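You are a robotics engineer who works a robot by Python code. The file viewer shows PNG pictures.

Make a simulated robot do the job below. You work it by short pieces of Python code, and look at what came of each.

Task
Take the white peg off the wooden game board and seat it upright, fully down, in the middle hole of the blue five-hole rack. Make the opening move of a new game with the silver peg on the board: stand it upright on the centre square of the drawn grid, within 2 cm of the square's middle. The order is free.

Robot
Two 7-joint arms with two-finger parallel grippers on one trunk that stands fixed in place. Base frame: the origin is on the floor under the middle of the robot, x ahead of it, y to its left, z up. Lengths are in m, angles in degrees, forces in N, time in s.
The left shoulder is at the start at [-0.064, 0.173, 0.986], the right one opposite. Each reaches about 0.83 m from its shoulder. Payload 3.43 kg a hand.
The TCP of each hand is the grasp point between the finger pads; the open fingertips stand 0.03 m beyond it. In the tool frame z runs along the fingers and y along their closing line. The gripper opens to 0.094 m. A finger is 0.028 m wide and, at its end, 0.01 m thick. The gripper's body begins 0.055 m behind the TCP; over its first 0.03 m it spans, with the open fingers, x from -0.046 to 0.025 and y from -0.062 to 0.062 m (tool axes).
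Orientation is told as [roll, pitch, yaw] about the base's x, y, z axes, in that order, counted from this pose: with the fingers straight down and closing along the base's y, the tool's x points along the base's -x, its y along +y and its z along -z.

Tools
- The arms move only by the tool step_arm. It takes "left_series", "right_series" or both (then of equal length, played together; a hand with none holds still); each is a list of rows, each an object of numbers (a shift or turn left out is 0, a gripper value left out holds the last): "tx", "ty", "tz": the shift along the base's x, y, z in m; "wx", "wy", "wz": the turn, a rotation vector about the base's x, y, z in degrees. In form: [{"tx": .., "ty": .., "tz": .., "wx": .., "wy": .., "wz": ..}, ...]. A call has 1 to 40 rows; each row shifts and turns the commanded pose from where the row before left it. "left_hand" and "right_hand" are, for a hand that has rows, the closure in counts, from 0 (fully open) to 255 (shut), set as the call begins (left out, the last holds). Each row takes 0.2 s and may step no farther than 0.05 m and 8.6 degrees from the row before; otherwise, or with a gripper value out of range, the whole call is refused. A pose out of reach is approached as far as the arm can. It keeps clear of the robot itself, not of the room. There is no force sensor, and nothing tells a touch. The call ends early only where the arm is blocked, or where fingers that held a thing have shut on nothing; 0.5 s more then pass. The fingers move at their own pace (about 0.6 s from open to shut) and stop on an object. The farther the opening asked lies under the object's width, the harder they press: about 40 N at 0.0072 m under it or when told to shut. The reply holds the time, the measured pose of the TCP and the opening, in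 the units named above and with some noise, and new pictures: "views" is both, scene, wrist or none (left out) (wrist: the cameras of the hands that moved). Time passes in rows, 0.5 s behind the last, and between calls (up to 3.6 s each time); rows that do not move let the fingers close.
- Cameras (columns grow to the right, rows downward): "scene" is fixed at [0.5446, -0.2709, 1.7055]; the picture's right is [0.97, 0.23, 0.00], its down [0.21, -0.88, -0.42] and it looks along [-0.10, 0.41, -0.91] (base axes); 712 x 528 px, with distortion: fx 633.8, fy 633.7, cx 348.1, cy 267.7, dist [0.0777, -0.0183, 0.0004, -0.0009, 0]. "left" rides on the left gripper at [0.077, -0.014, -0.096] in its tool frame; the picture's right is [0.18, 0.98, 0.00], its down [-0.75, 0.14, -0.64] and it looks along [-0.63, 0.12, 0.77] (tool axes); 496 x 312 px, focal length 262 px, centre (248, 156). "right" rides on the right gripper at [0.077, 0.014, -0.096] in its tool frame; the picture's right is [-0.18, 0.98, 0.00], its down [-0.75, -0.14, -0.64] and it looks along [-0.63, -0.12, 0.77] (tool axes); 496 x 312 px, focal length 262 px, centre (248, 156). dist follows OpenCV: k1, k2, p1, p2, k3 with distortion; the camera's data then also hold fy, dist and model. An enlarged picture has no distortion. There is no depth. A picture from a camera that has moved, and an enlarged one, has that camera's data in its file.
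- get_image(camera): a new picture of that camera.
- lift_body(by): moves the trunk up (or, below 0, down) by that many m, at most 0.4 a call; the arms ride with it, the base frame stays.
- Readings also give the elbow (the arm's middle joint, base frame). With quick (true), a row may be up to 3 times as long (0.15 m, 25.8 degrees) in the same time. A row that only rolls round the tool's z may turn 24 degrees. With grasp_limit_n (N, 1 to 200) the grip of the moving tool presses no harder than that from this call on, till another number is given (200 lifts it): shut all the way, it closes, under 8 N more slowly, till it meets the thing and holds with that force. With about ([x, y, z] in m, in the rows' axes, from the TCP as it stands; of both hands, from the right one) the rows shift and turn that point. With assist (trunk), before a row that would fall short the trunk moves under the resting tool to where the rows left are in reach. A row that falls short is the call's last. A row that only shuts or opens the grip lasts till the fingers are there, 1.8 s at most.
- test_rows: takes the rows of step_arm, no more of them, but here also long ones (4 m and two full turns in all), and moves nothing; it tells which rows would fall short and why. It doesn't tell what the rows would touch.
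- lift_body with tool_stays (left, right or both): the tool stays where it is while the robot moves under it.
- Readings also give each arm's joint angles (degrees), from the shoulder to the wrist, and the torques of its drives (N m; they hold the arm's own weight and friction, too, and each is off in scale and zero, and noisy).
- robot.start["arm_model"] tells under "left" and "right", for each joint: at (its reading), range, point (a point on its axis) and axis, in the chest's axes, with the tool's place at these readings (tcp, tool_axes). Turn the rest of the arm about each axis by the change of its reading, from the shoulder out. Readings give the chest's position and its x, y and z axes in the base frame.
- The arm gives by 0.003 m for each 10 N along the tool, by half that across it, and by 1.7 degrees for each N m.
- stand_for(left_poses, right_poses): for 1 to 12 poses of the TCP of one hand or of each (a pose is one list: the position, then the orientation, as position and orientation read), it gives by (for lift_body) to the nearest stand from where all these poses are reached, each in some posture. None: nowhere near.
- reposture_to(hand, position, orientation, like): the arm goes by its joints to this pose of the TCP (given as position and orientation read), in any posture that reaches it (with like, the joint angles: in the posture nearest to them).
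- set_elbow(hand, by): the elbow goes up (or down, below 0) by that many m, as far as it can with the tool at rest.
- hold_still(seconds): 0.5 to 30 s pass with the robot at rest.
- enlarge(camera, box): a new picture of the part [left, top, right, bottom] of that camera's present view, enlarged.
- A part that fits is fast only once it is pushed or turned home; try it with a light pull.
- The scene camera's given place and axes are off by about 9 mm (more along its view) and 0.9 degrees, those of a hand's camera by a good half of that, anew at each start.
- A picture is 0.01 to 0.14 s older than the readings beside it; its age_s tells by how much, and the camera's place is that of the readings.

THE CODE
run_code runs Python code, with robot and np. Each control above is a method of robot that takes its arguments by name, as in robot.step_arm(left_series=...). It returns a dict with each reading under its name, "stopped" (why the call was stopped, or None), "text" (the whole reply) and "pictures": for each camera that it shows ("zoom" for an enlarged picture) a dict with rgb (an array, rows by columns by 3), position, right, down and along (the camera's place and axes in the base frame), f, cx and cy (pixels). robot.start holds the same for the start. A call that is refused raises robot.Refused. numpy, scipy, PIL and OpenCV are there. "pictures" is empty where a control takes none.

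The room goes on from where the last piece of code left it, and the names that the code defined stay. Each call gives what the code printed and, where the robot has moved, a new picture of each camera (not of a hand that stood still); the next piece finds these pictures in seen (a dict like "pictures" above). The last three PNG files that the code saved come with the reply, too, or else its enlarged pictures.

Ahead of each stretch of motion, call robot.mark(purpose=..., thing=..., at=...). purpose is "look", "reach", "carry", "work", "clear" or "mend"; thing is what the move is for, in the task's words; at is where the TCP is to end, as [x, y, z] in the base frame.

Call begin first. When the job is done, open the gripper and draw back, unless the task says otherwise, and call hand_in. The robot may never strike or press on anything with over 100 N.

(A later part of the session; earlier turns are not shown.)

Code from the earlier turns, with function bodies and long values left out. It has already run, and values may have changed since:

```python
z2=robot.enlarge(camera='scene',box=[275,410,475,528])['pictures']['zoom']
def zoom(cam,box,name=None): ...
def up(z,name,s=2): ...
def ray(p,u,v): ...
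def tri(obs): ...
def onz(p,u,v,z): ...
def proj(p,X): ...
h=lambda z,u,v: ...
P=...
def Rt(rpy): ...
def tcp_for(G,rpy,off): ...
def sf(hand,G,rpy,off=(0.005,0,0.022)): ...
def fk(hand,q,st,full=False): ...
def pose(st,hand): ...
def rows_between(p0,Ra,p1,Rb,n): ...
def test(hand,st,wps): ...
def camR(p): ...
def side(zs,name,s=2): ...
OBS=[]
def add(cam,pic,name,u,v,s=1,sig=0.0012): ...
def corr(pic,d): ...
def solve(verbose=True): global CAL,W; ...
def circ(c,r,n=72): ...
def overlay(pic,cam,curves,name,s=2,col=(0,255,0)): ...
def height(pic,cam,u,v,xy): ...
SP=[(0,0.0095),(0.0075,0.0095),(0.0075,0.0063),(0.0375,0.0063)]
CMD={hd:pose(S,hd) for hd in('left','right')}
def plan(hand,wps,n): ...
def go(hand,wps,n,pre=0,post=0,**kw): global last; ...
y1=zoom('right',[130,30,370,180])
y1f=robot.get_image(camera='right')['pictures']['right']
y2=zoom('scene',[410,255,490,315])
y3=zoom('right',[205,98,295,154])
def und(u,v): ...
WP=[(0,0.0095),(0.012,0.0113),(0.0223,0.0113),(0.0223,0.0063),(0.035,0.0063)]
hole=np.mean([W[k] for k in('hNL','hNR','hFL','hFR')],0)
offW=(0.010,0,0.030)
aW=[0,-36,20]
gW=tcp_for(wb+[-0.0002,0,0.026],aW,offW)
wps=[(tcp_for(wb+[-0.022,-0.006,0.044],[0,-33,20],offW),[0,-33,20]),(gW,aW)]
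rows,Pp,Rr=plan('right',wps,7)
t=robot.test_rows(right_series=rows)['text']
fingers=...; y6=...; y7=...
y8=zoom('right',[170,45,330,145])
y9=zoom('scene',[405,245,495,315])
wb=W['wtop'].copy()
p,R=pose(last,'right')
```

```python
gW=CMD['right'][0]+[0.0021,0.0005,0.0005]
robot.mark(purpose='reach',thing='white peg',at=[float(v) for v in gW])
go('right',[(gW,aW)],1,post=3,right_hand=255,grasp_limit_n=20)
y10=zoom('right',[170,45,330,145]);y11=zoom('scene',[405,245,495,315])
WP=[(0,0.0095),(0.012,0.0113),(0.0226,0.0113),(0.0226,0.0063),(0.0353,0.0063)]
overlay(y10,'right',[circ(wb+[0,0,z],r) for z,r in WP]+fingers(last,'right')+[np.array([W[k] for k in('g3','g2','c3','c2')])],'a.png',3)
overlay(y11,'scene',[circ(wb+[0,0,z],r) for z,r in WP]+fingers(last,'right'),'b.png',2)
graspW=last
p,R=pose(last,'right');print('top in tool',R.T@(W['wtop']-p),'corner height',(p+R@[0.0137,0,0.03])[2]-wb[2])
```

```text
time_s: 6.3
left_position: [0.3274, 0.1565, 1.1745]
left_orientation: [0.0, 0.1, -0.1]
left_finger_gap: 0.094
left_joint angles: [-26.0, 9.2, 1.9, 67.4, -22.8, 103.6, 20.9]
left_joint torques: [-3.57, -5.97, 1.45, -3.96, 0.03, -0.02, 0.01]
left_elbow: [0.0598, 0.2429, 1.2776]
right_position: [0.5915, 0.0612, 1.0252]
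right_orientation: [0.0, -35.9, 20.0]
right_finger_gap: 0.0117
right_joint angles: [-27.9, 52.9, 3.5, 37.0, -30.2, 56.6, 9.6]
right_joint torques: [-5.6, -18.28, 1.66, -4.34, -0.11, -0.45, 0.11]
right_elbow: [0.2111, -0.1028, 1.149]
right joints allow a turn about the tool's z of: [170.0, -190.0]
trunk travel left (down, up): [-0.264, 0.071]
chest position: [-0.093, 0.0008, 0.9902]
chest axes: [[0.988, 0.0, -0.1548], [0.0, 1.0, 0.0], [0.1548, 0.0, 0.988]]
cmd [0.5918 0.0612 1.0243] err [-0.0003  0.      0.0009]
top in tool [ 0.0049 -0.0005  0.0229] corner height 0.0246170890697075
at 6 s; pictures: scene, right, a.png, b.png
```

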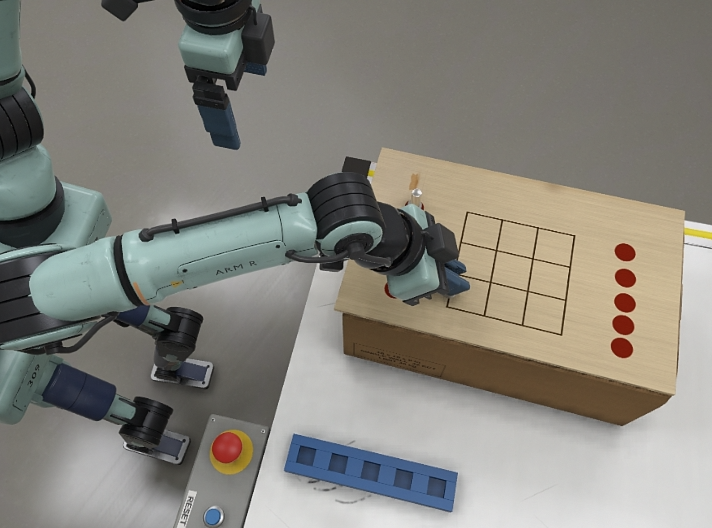

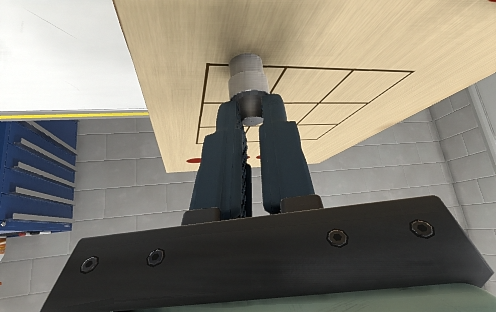

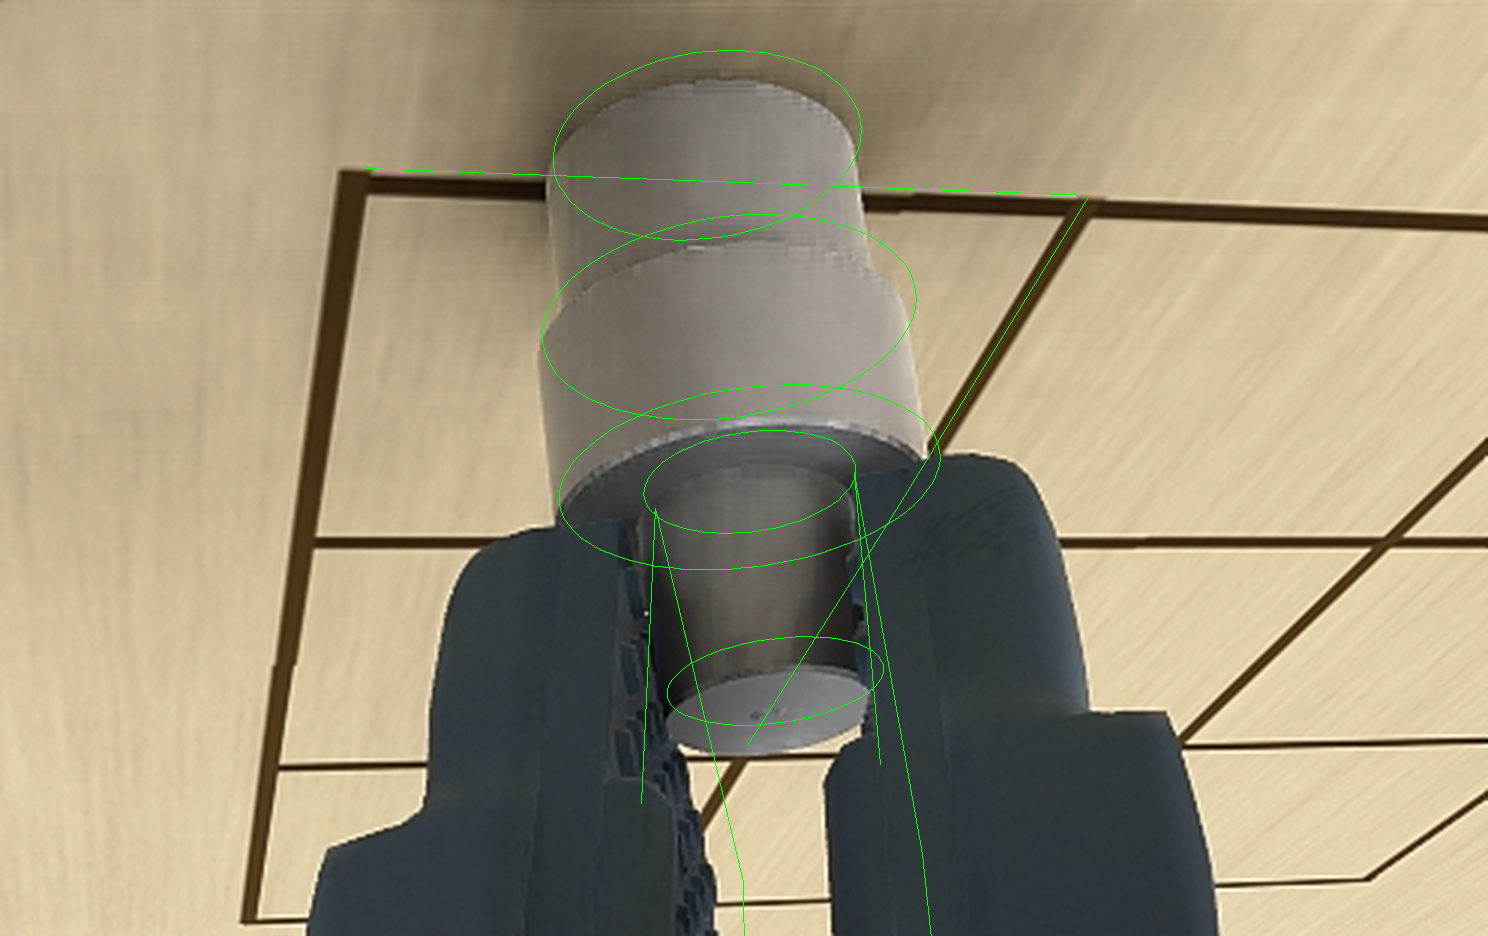

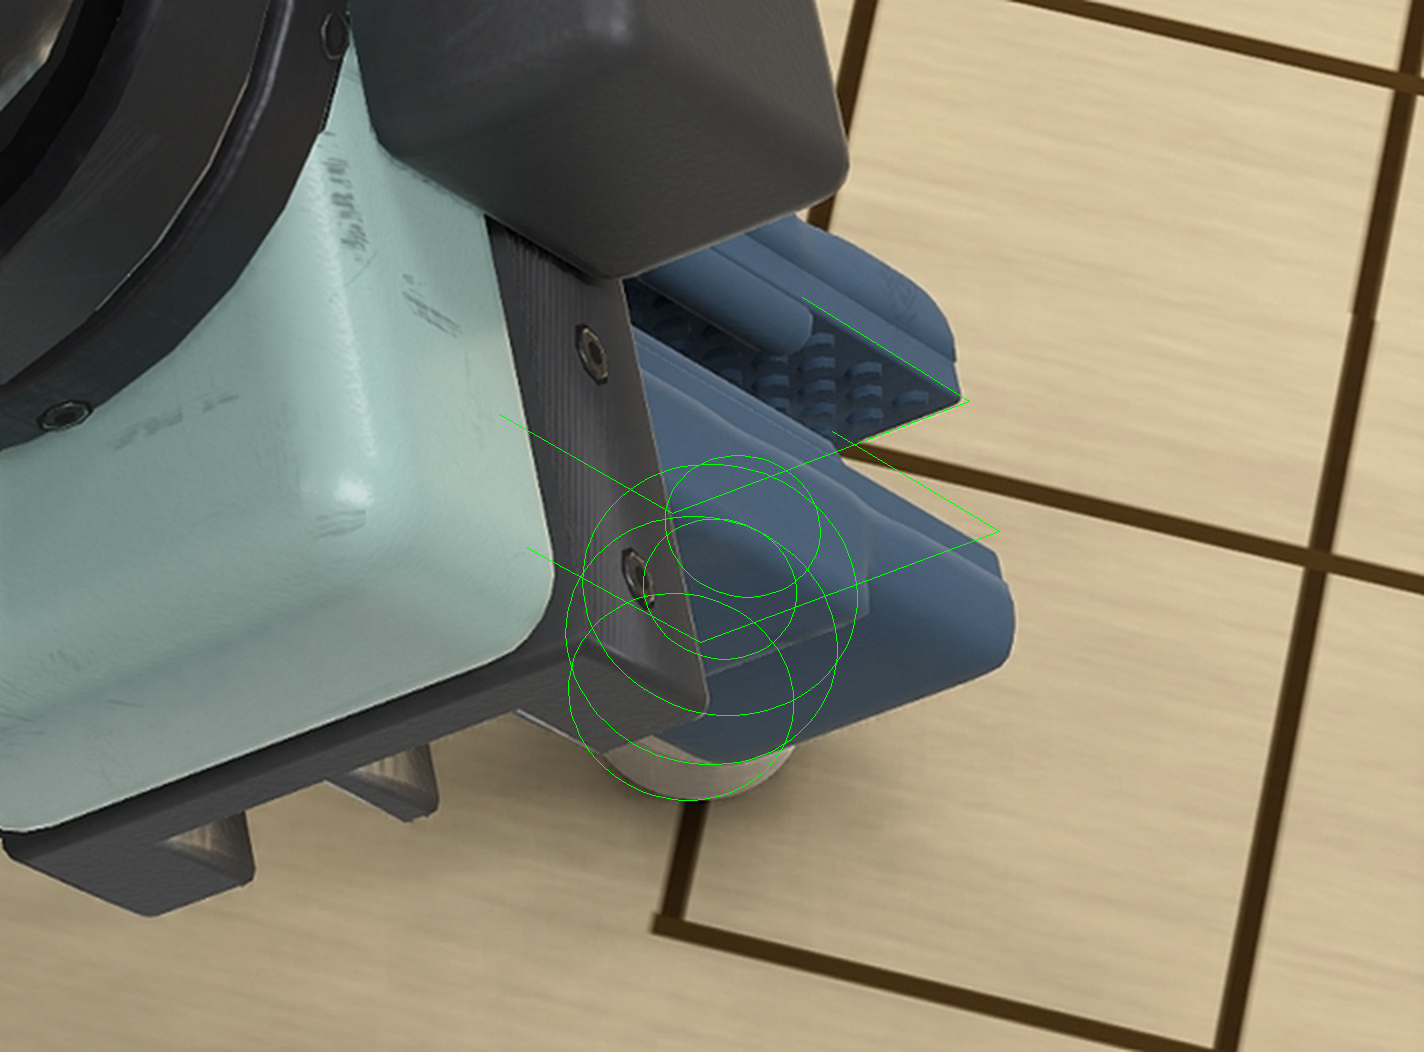

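```python
p,R=pose(graspW,'right');baseT=R.T@(wb+[0,0,0.0005]-p);baseT[1]=-0.0003;print(baseT)
hole=np.mean([W[k] for k in('hNL','hNR','hFL','hFR')],0);print(hole)
def wp(B,yaw,pit=-36,off=None):
    a=[0,pit,yaw];return (tcp_for(B,a,baseT if off is None else off),a)
wps=[wp([0.595,0.060,0.985],20),wp([0.572,-0.02,0.997],13),wp([0.556,-0.105,0.968],5),wp([hole[0],-0.145,0.89],0.5),wp(hole+[0,0,0.016],0)]
rows,Pp,Rr=plan('right',wps,16);print(np.linalg.norm(np.diff(Pp,axis=0),axis=1))
t=robot.test_rows(right_series=rows)['text'];print(t)
if 'every row' in t:
    robot.mark(purpose='carry',thing='white peg',at=[float(v) for v in wp(hole-[0,0,0.01],0)[0]])
    go('right',wps,16)
    x1=zoom('right',[160,5,340,140]);x2=zoom('scene',[310,420,430,510])
    def pegcurves(st,hand,bT,Rg,PR):
        p,R=pose(st,hand);return [p+(bT+circ([0,0,z],r)@Rg)@R.T for z,r in PR]
    RgW=pose(graspW,'right')[1]
    HC=lambda:[np.array([W[k] for k in('hNL','hNR','hFR','hFL','hNL')])]
    overlay(x1,'right',pegcurves(last,'right',baseT,RgW,WP)+HC(),'a.png',3)
    overlay(x2,'scene',pegcurves(last,'right',baseT,RgW,WP)+HC()+fingers(last,'right'),'b.png',2)
```

```text
[ 0.0254 -0.0003  0.0513]
[ 0.5504 -0.1494  0.8133]
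[0.0063 0.008  0.0081 0.0194 0.0308 0.0316 0.0313 0.0332 0.0275 0.0288
 0.0315 0.0262 0.0203 0.0171 0.0135 0.0096]
every row is in reach
time_s: 10.0
left_position: [0.3275, 0.1566, 1.1745]
left_orientation: [0.0, 0.1, -0.1]
left_finger_gap: 0.094
left_joint angles: [-26.0, 9.2, 1.9, 67.4, -22.8, 103.6, 20.9]
left_joint torques: [-3.48, -6.01, 1.66, -4.24, 0.04, 0.01, 0.01]
left_elbow: [0.0598, 0.2429, 1.2776]
right_position: [0.5407, -0.1494, 0.8872]
right_orientation: [0.0, -36.1, -0.1]
right_finger_gap: 0.0116
right_joint angles: [-20.6, 33.3, -17.2, 90.2, -41.1, 18.2, 36.4]
right_joint torques: [-4.39, -15.14, 1.42, -4.78, -0.22, -0.66, 0.05]
right_elbow: [0.1685, -0.2018, 1.208]
right joints allow a turn about the tool's z of: [220.0, -230.0]
trunk travel left (down, up): [-0.264, 0.071]
chest position: [-0.0929, 0.0008, 0.9902]
chest axes: [[0.9879, 0.0, -0.1548], [0.0, 1.0, 0.0], [0.1548, 0.0, 0.9879]]
cmd [ 0.5408 -0.1491  0.8858] err [-0.0001 -0.0003  0.0014]
at 10 s; pictures: scene, right, a.png, b.png
```

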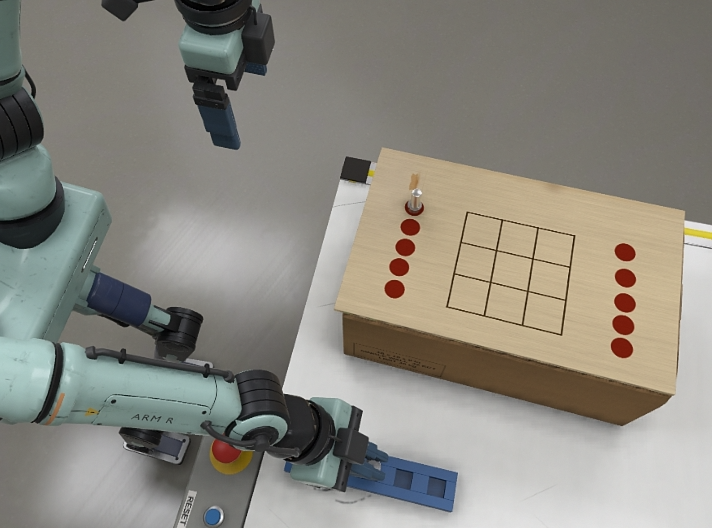

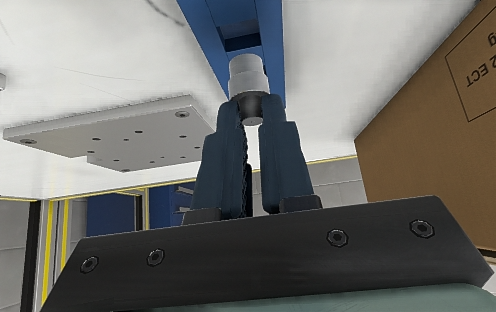

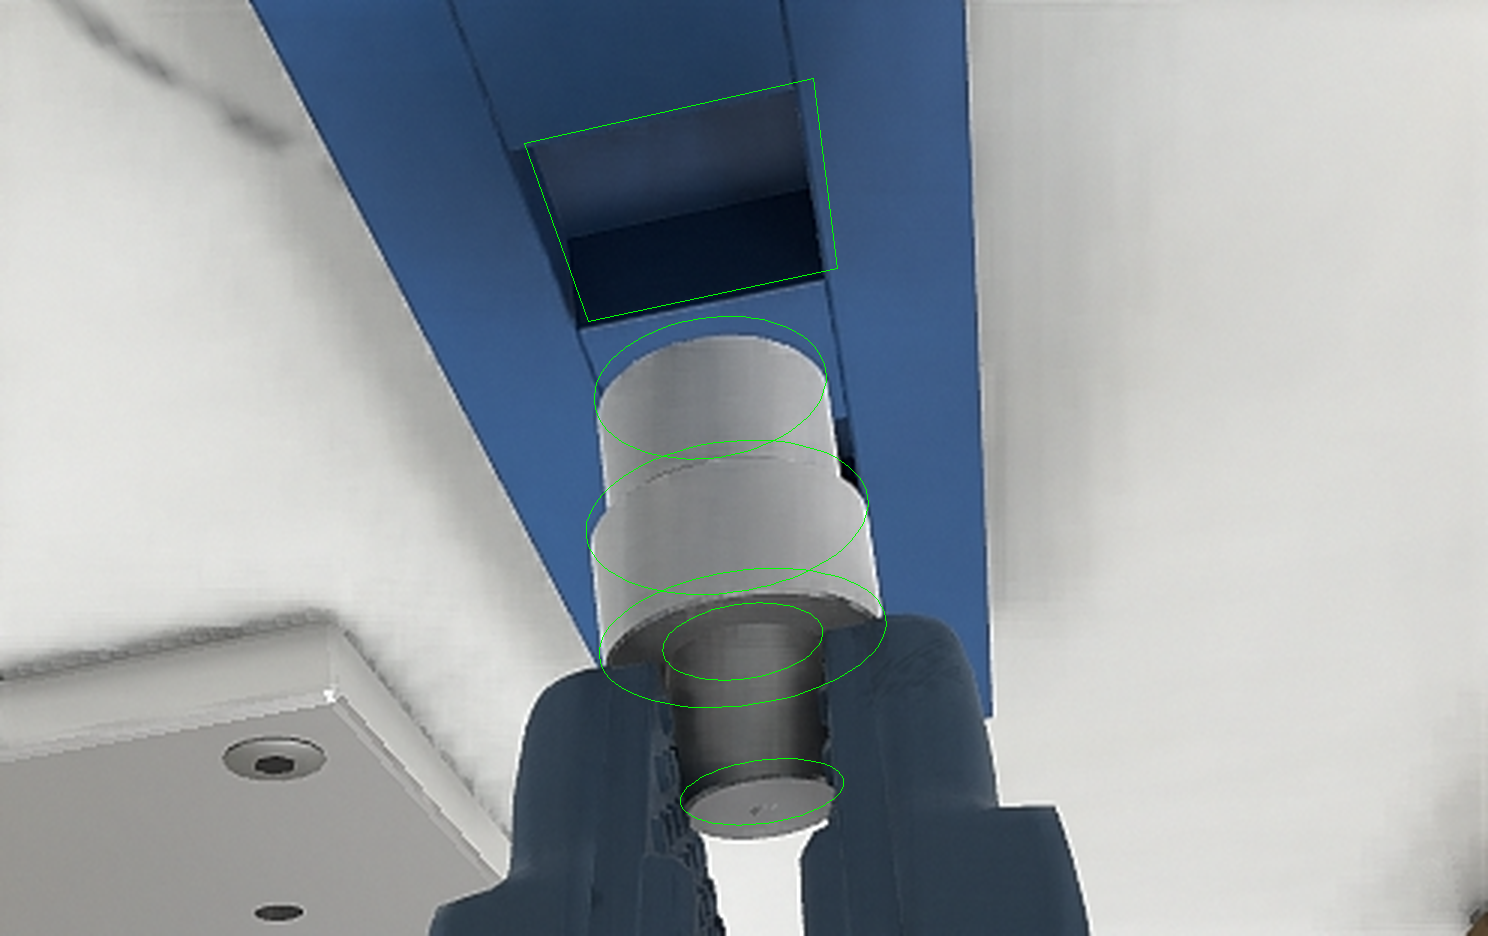

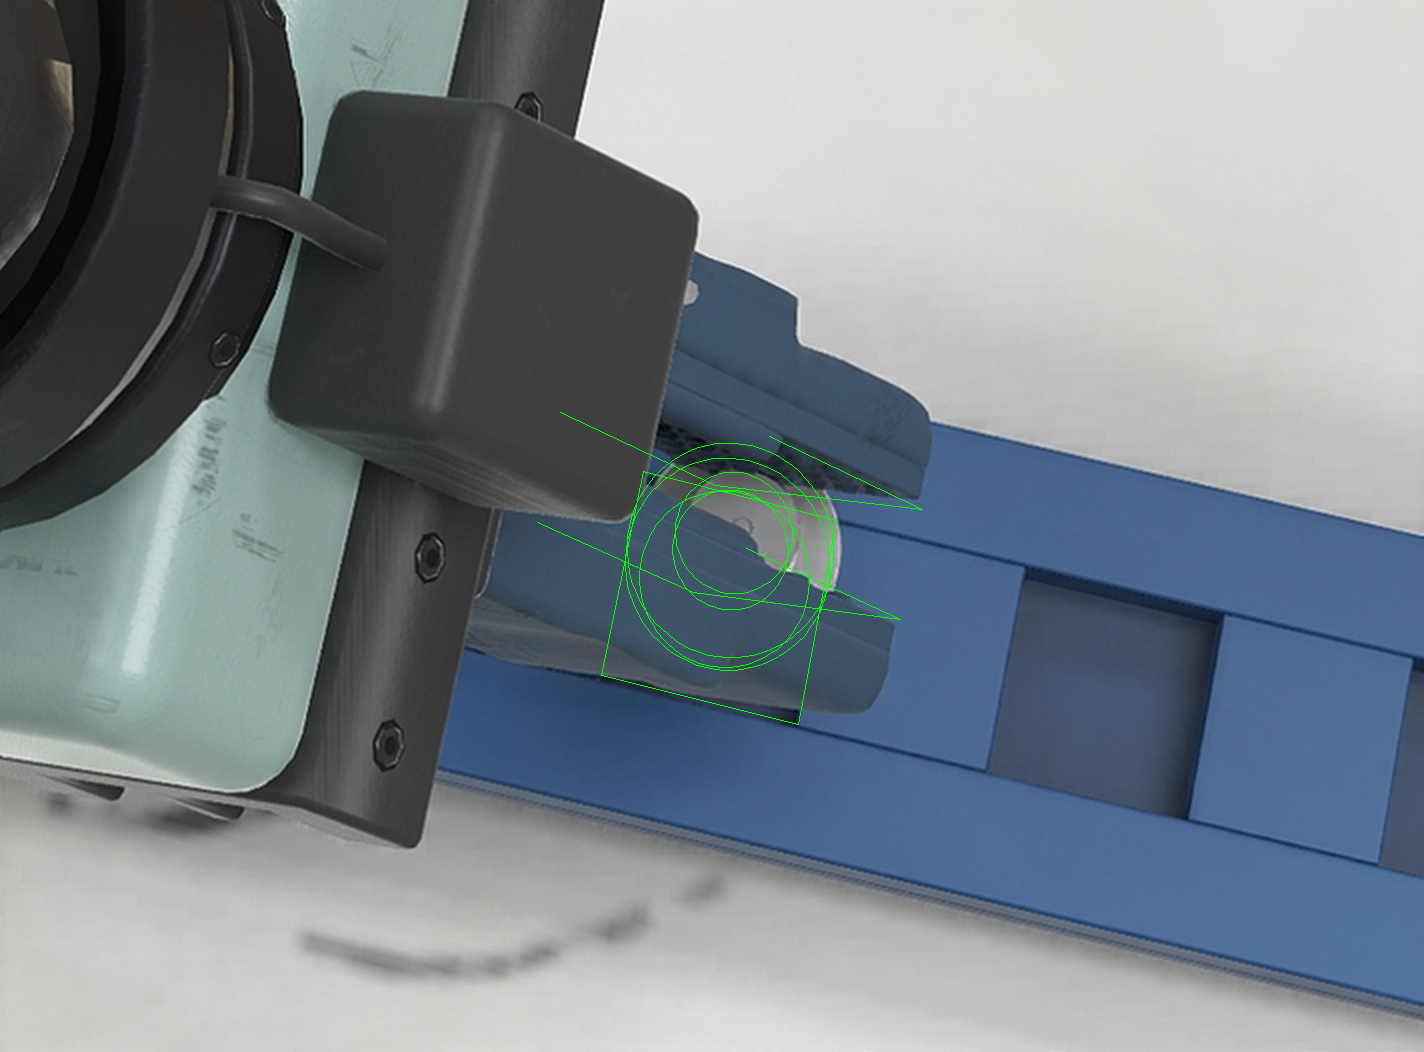

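```python
cx1=corr(x1,CAL['right']);cx2=corr(x2,CAL['scene']);cz2=corr(z2,CAL['scene'])
top,e=tri([(cx1,764/3,806/3),(cx2,743/2,526/2)]);print('top',top,e)
Hs=[]
for k,q in dict(hNR=(512,151),hNL=(797,88),hFL=(825,279),hFR=(580,329)).items():
    X,e=tri([(cx1,q[0]/3,q[1]/3),(cz2,*P[k][0][1:])]);print(k,X,e);Hs.append(X)
Hc=np.mean(Hs,0);print('hole',Hc,'top-hole',top-Hc)
print('depth',height(x1,'right',566/3,239/3,Hs[3]),height(x1,'right',808/3,188/3,Hs[2]))
overlay(x1,'right',[circ(top+[0,0,z-0.0353],r) for z,r in WP]+[circ([top[0],top[1],Hc[2]],0.0095)],'a.png',3)
overlay(x2,'scene',[circ(top+[0,0,z-0.0353],r) for z,r in WP[2:]],'b.png',2)
```

```text
top [ 0.551  -0.1494  0.8669] [np.float64(0.4), np.float64(0.4)]
hNR [ 0.5387 -0.1612  0.8144] [np.float64(0.5), np.float64(0.5)]
hNL [ 0.5386 -0.1386  0.8143] [np.float64(0.4), np.float64(0.4)]
hFL [ 0.5616 -0.1388  0.8143] [np.float64(0.5), np.float64(0.5)]
hFR [ 0.5616 -0.1614  0.8143] [np.float64(0.4), np.float64(0.4)]
hole [ 0.5502 -0.15    0.8143] top-hole [0.0009 0.0006 0.0526]
depth (np.float64(-0.009685696744565653), array([ 2.6871, -0.2965])) (np.float64(-0.009730598556021652), array([ 2.9957, -0.4509]))
at 10 s; pictures: a.png, b.png
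```

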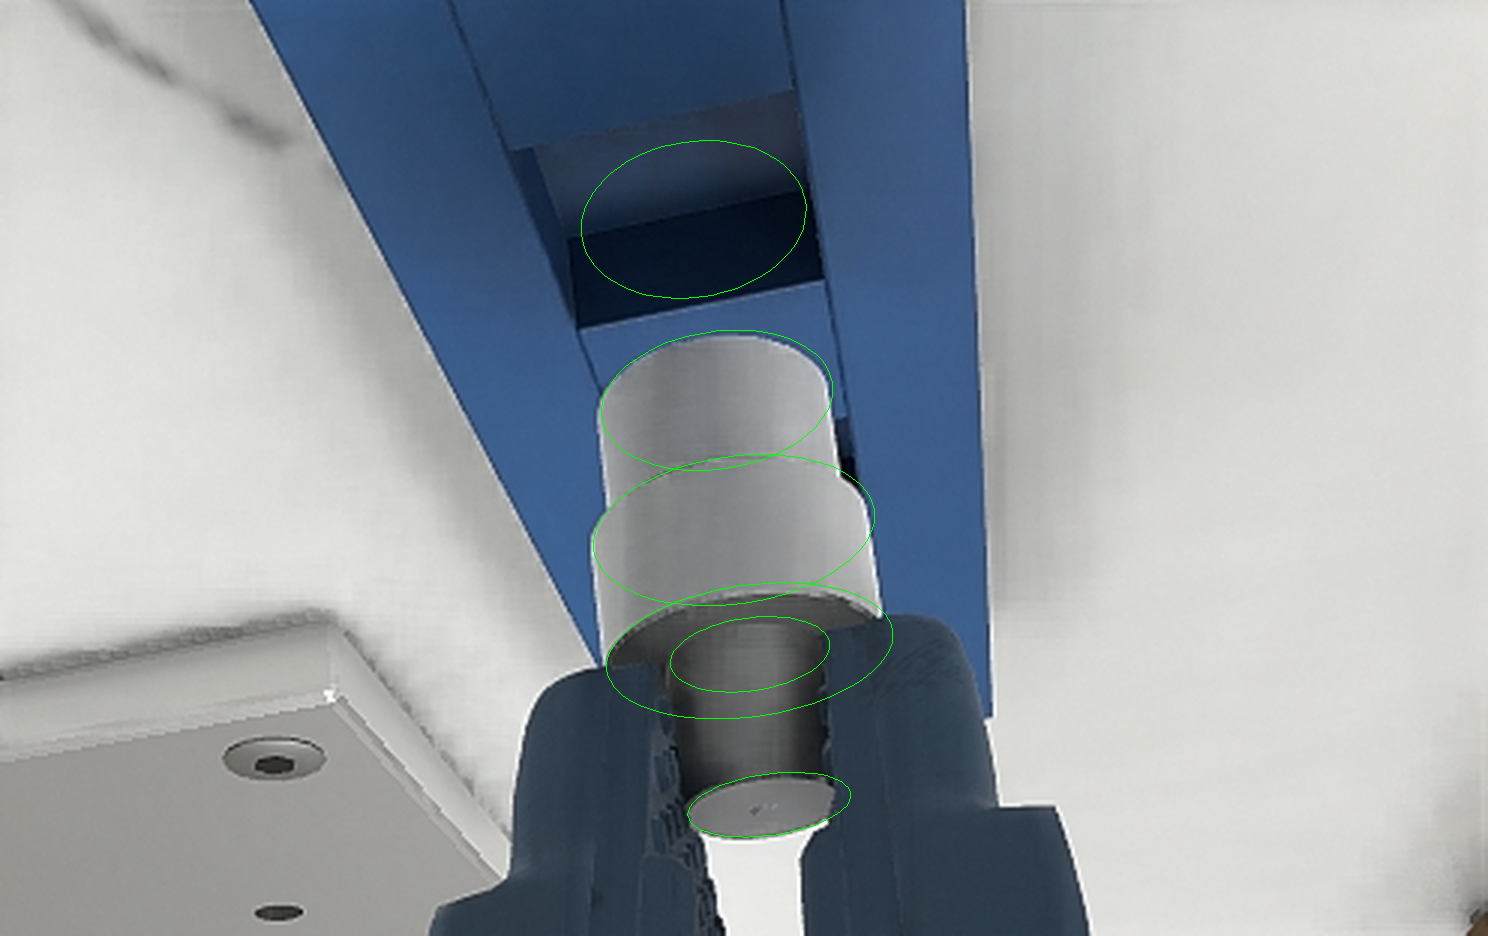

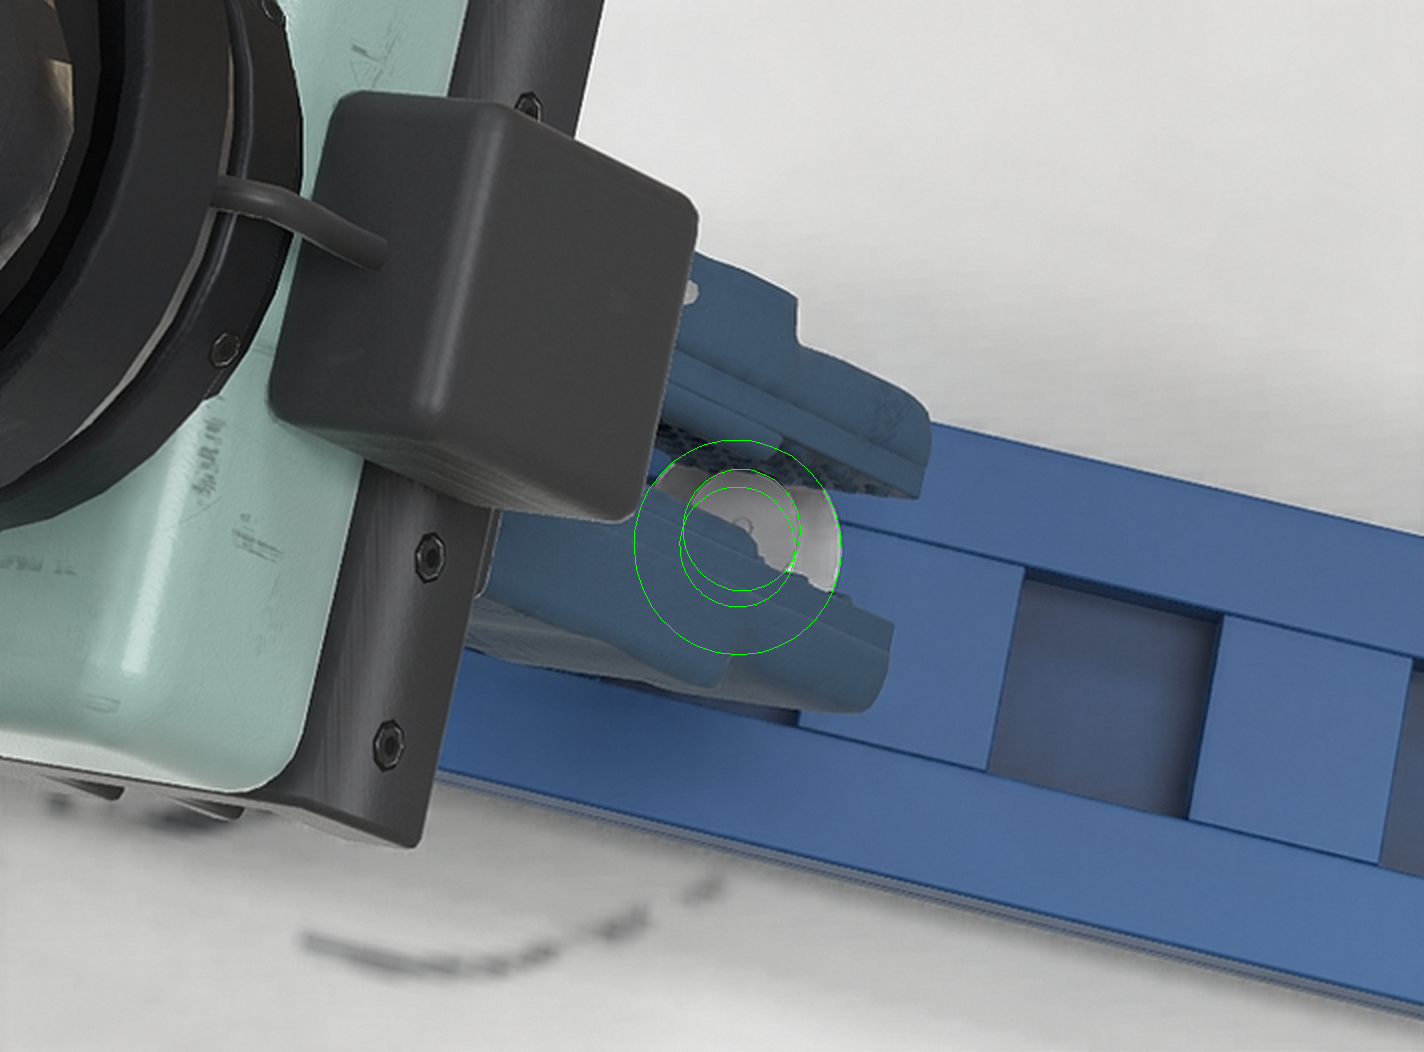

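```python
c0=CMD['right'][0].copy();aR=[0,-36,0]
end=c0+[-0.0009,-0.0007,-0.0278]
robot.mark(purpose='carry',thing='white peg',at=[float(v) for v in end])
go('right',[(c0+[-0.0009,-0.0007,-0.011],aR),(end,aR)],6,post=1)
x3=zoom('right',[160,5,340,140]);x4=zoom('scene',[310,420,430,510])
fl=Hc-[0,0,0.0098]
overlay(x3,'right',[circ(fl+[0,0,z],r) for z,r in WP[1:]]+[np.array(Hs+Hs[:1])],'a.png',3)
up(x4,'b.png')
```

```text
time_s: 11.7
left_position: [0.3273, 0.1566, 1.1745]
left_orientation: [0.0, 0.1, -0.1]
left_finger_gap: 0.094
left_joint angles: [-26.0, 9.2, 1.9, 67.4, -22.8, 103.6, 20.9]
left_joint torques: [-3.58, -6.26, 1.64, -4.24, 0.04, -0.03, 0.02]
left_elbow: [0.0598, 0.2429, 1.2776]
right_position: [0.5391, -0.15, 0.8595]
right_orientation: [0.0, -36.3, 0.0]
right_finger_gap: 0.0116
right_joint angles: [-21.5, 36.1, -20.3, 91.5, -42.2, 13.6, 39.0]
right_joint torques: [-4.68, -14.24, 0.57, -3.8, -0.16, -0.16, 0.09]
right_elbow: [0.1778, -0.1921, 1.2006]
right joints allow a turn about the tool's z of: [220.0, -230.0]
trunk travel left (down, up): [-0.264, 0.071]
chest position: [-0.0931, 0.0009, 0.9902]
chest axes: [[0.988, 0.0, -0.1547], [0.0, 1.0, -0.0001], [0.1547, 0.0001, 0.988]]
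cmd [ 0.5399 -0.1498  0.858 ] err [-0.0008 -0.0002  0.0015]
at 12 s; pictures: scene, right, a.png, b.png
```

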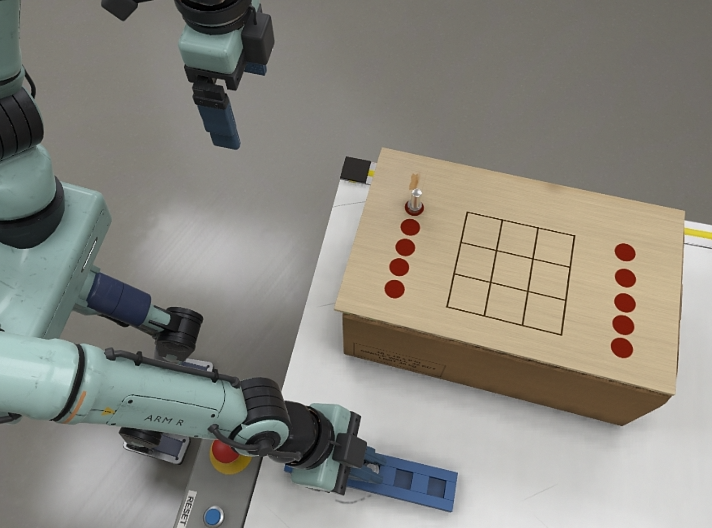

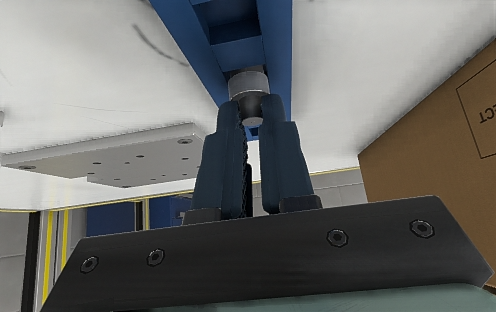

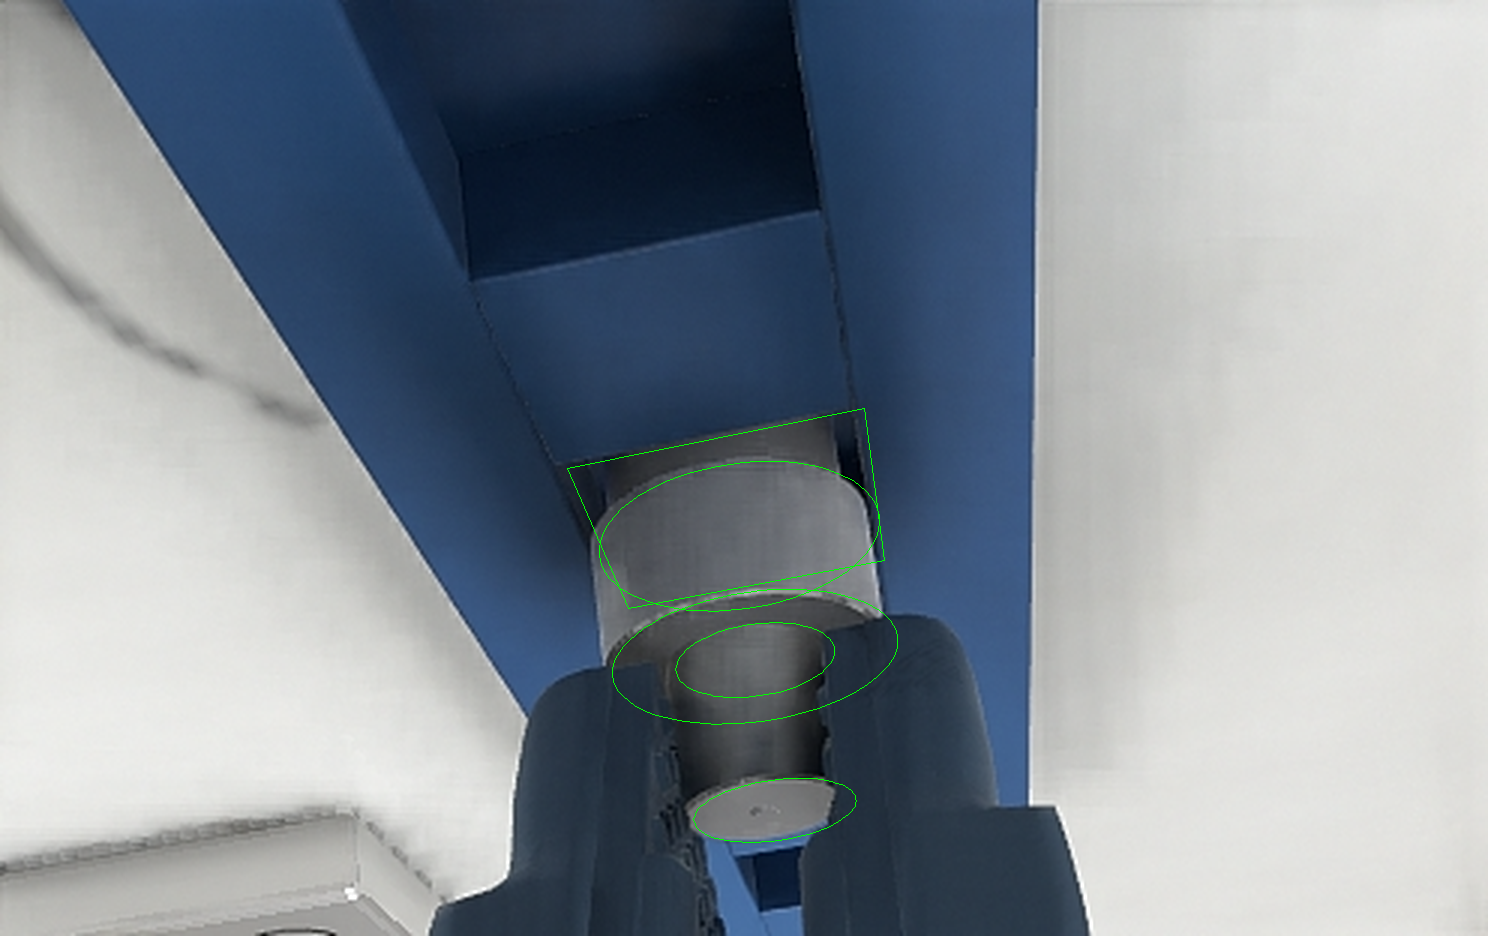

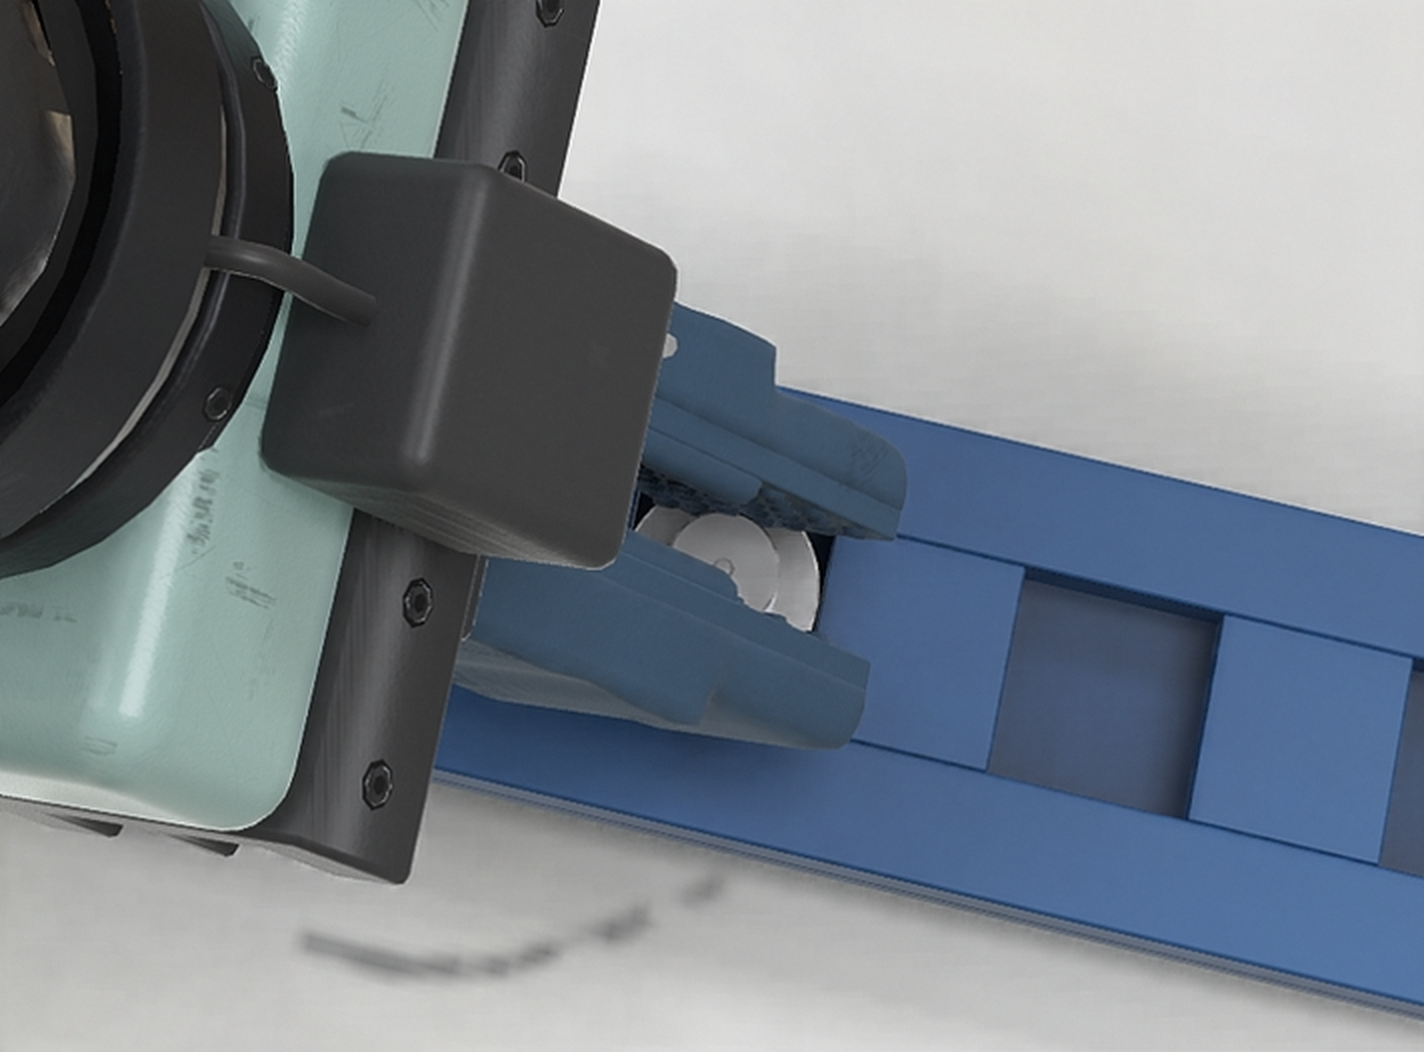

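```python
c0=CMD['right'][0].copy();end=c0+[-0.07,0,0.10]
robot.mark(purpose='clear',thing='white peg',at=[float(v) for v in end])
go('right',[(c0+[-0.012,0,0.028],aR),(end,aR)],6,pre=2,right_hand=140)
x5=zoom('scene',[325,437,415,503]);x6=zoom('right',[170,10,330,110])
overlay(x6,'right',[circ(fl+[0,0,z],r) for z,r in WP[1:]]+[np.array(Hs+Hs[:1])],'a.png',3)
up(x5,'b.png')
x7=zoom('scene',[375,170,455,230])
sb=W['stop'].copy();sb[2]=W['g2'][2];print(sb)
overlay(x7,'scene',[circ(sb+[0,0,z],r) for z,r in SP],'c.png',1)
```

```text
time_s: 14.1
left_position: [0.3276, 0.1565, 1.1744]
left_orientation: [0.0, 0.1, -0.1]
left_finger_gap: 0.094
left_joint angles: [-26.0, 9.2, 1.9, 67.4, -22.8, 103.6, 20.9]
left_joint torques: [-3.64, -6.08, 1.66, -4.09, -0.02, 0.02, 0.04]
left_elbow: [0.0598, 0.2429, 1.2776]
right_position: [0.4694, -0.1503, 0.9586]
right_orientation: [0.0, -36.3, 0.0]
right_finger_gap: 0.0425
right_joint angles: [-32.8, 16.9, -23.8, 105.0, -46.0, 22.9, 41.4]
right_joint torques: [-3.27, -10.36, 2.6, -5.08, -0.14, -0.41, 0.03]
right_elbow: [0.0945, -0.2244, 1.2652]
right joints allow a turn about the tool's z of: [220.0, -220.0]
trunk travel left (down, up): [-0.264, 0.071]
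chest position: [-0.0928, 0.0008, 0.9902]
chest axes: [[0.9879, 0.0, -0.155], [0.0, 1.0, 0.0], [0.155, 0.0, 0.9879]]
cmd [ 0.4699 -0.1498  0.958 ] err [-0.0005 -0.0005  0.0006]
[0.5369 0.1765 0.9682]
at 14 s; pictures: scene, right, a.png, b.png, c.png
```

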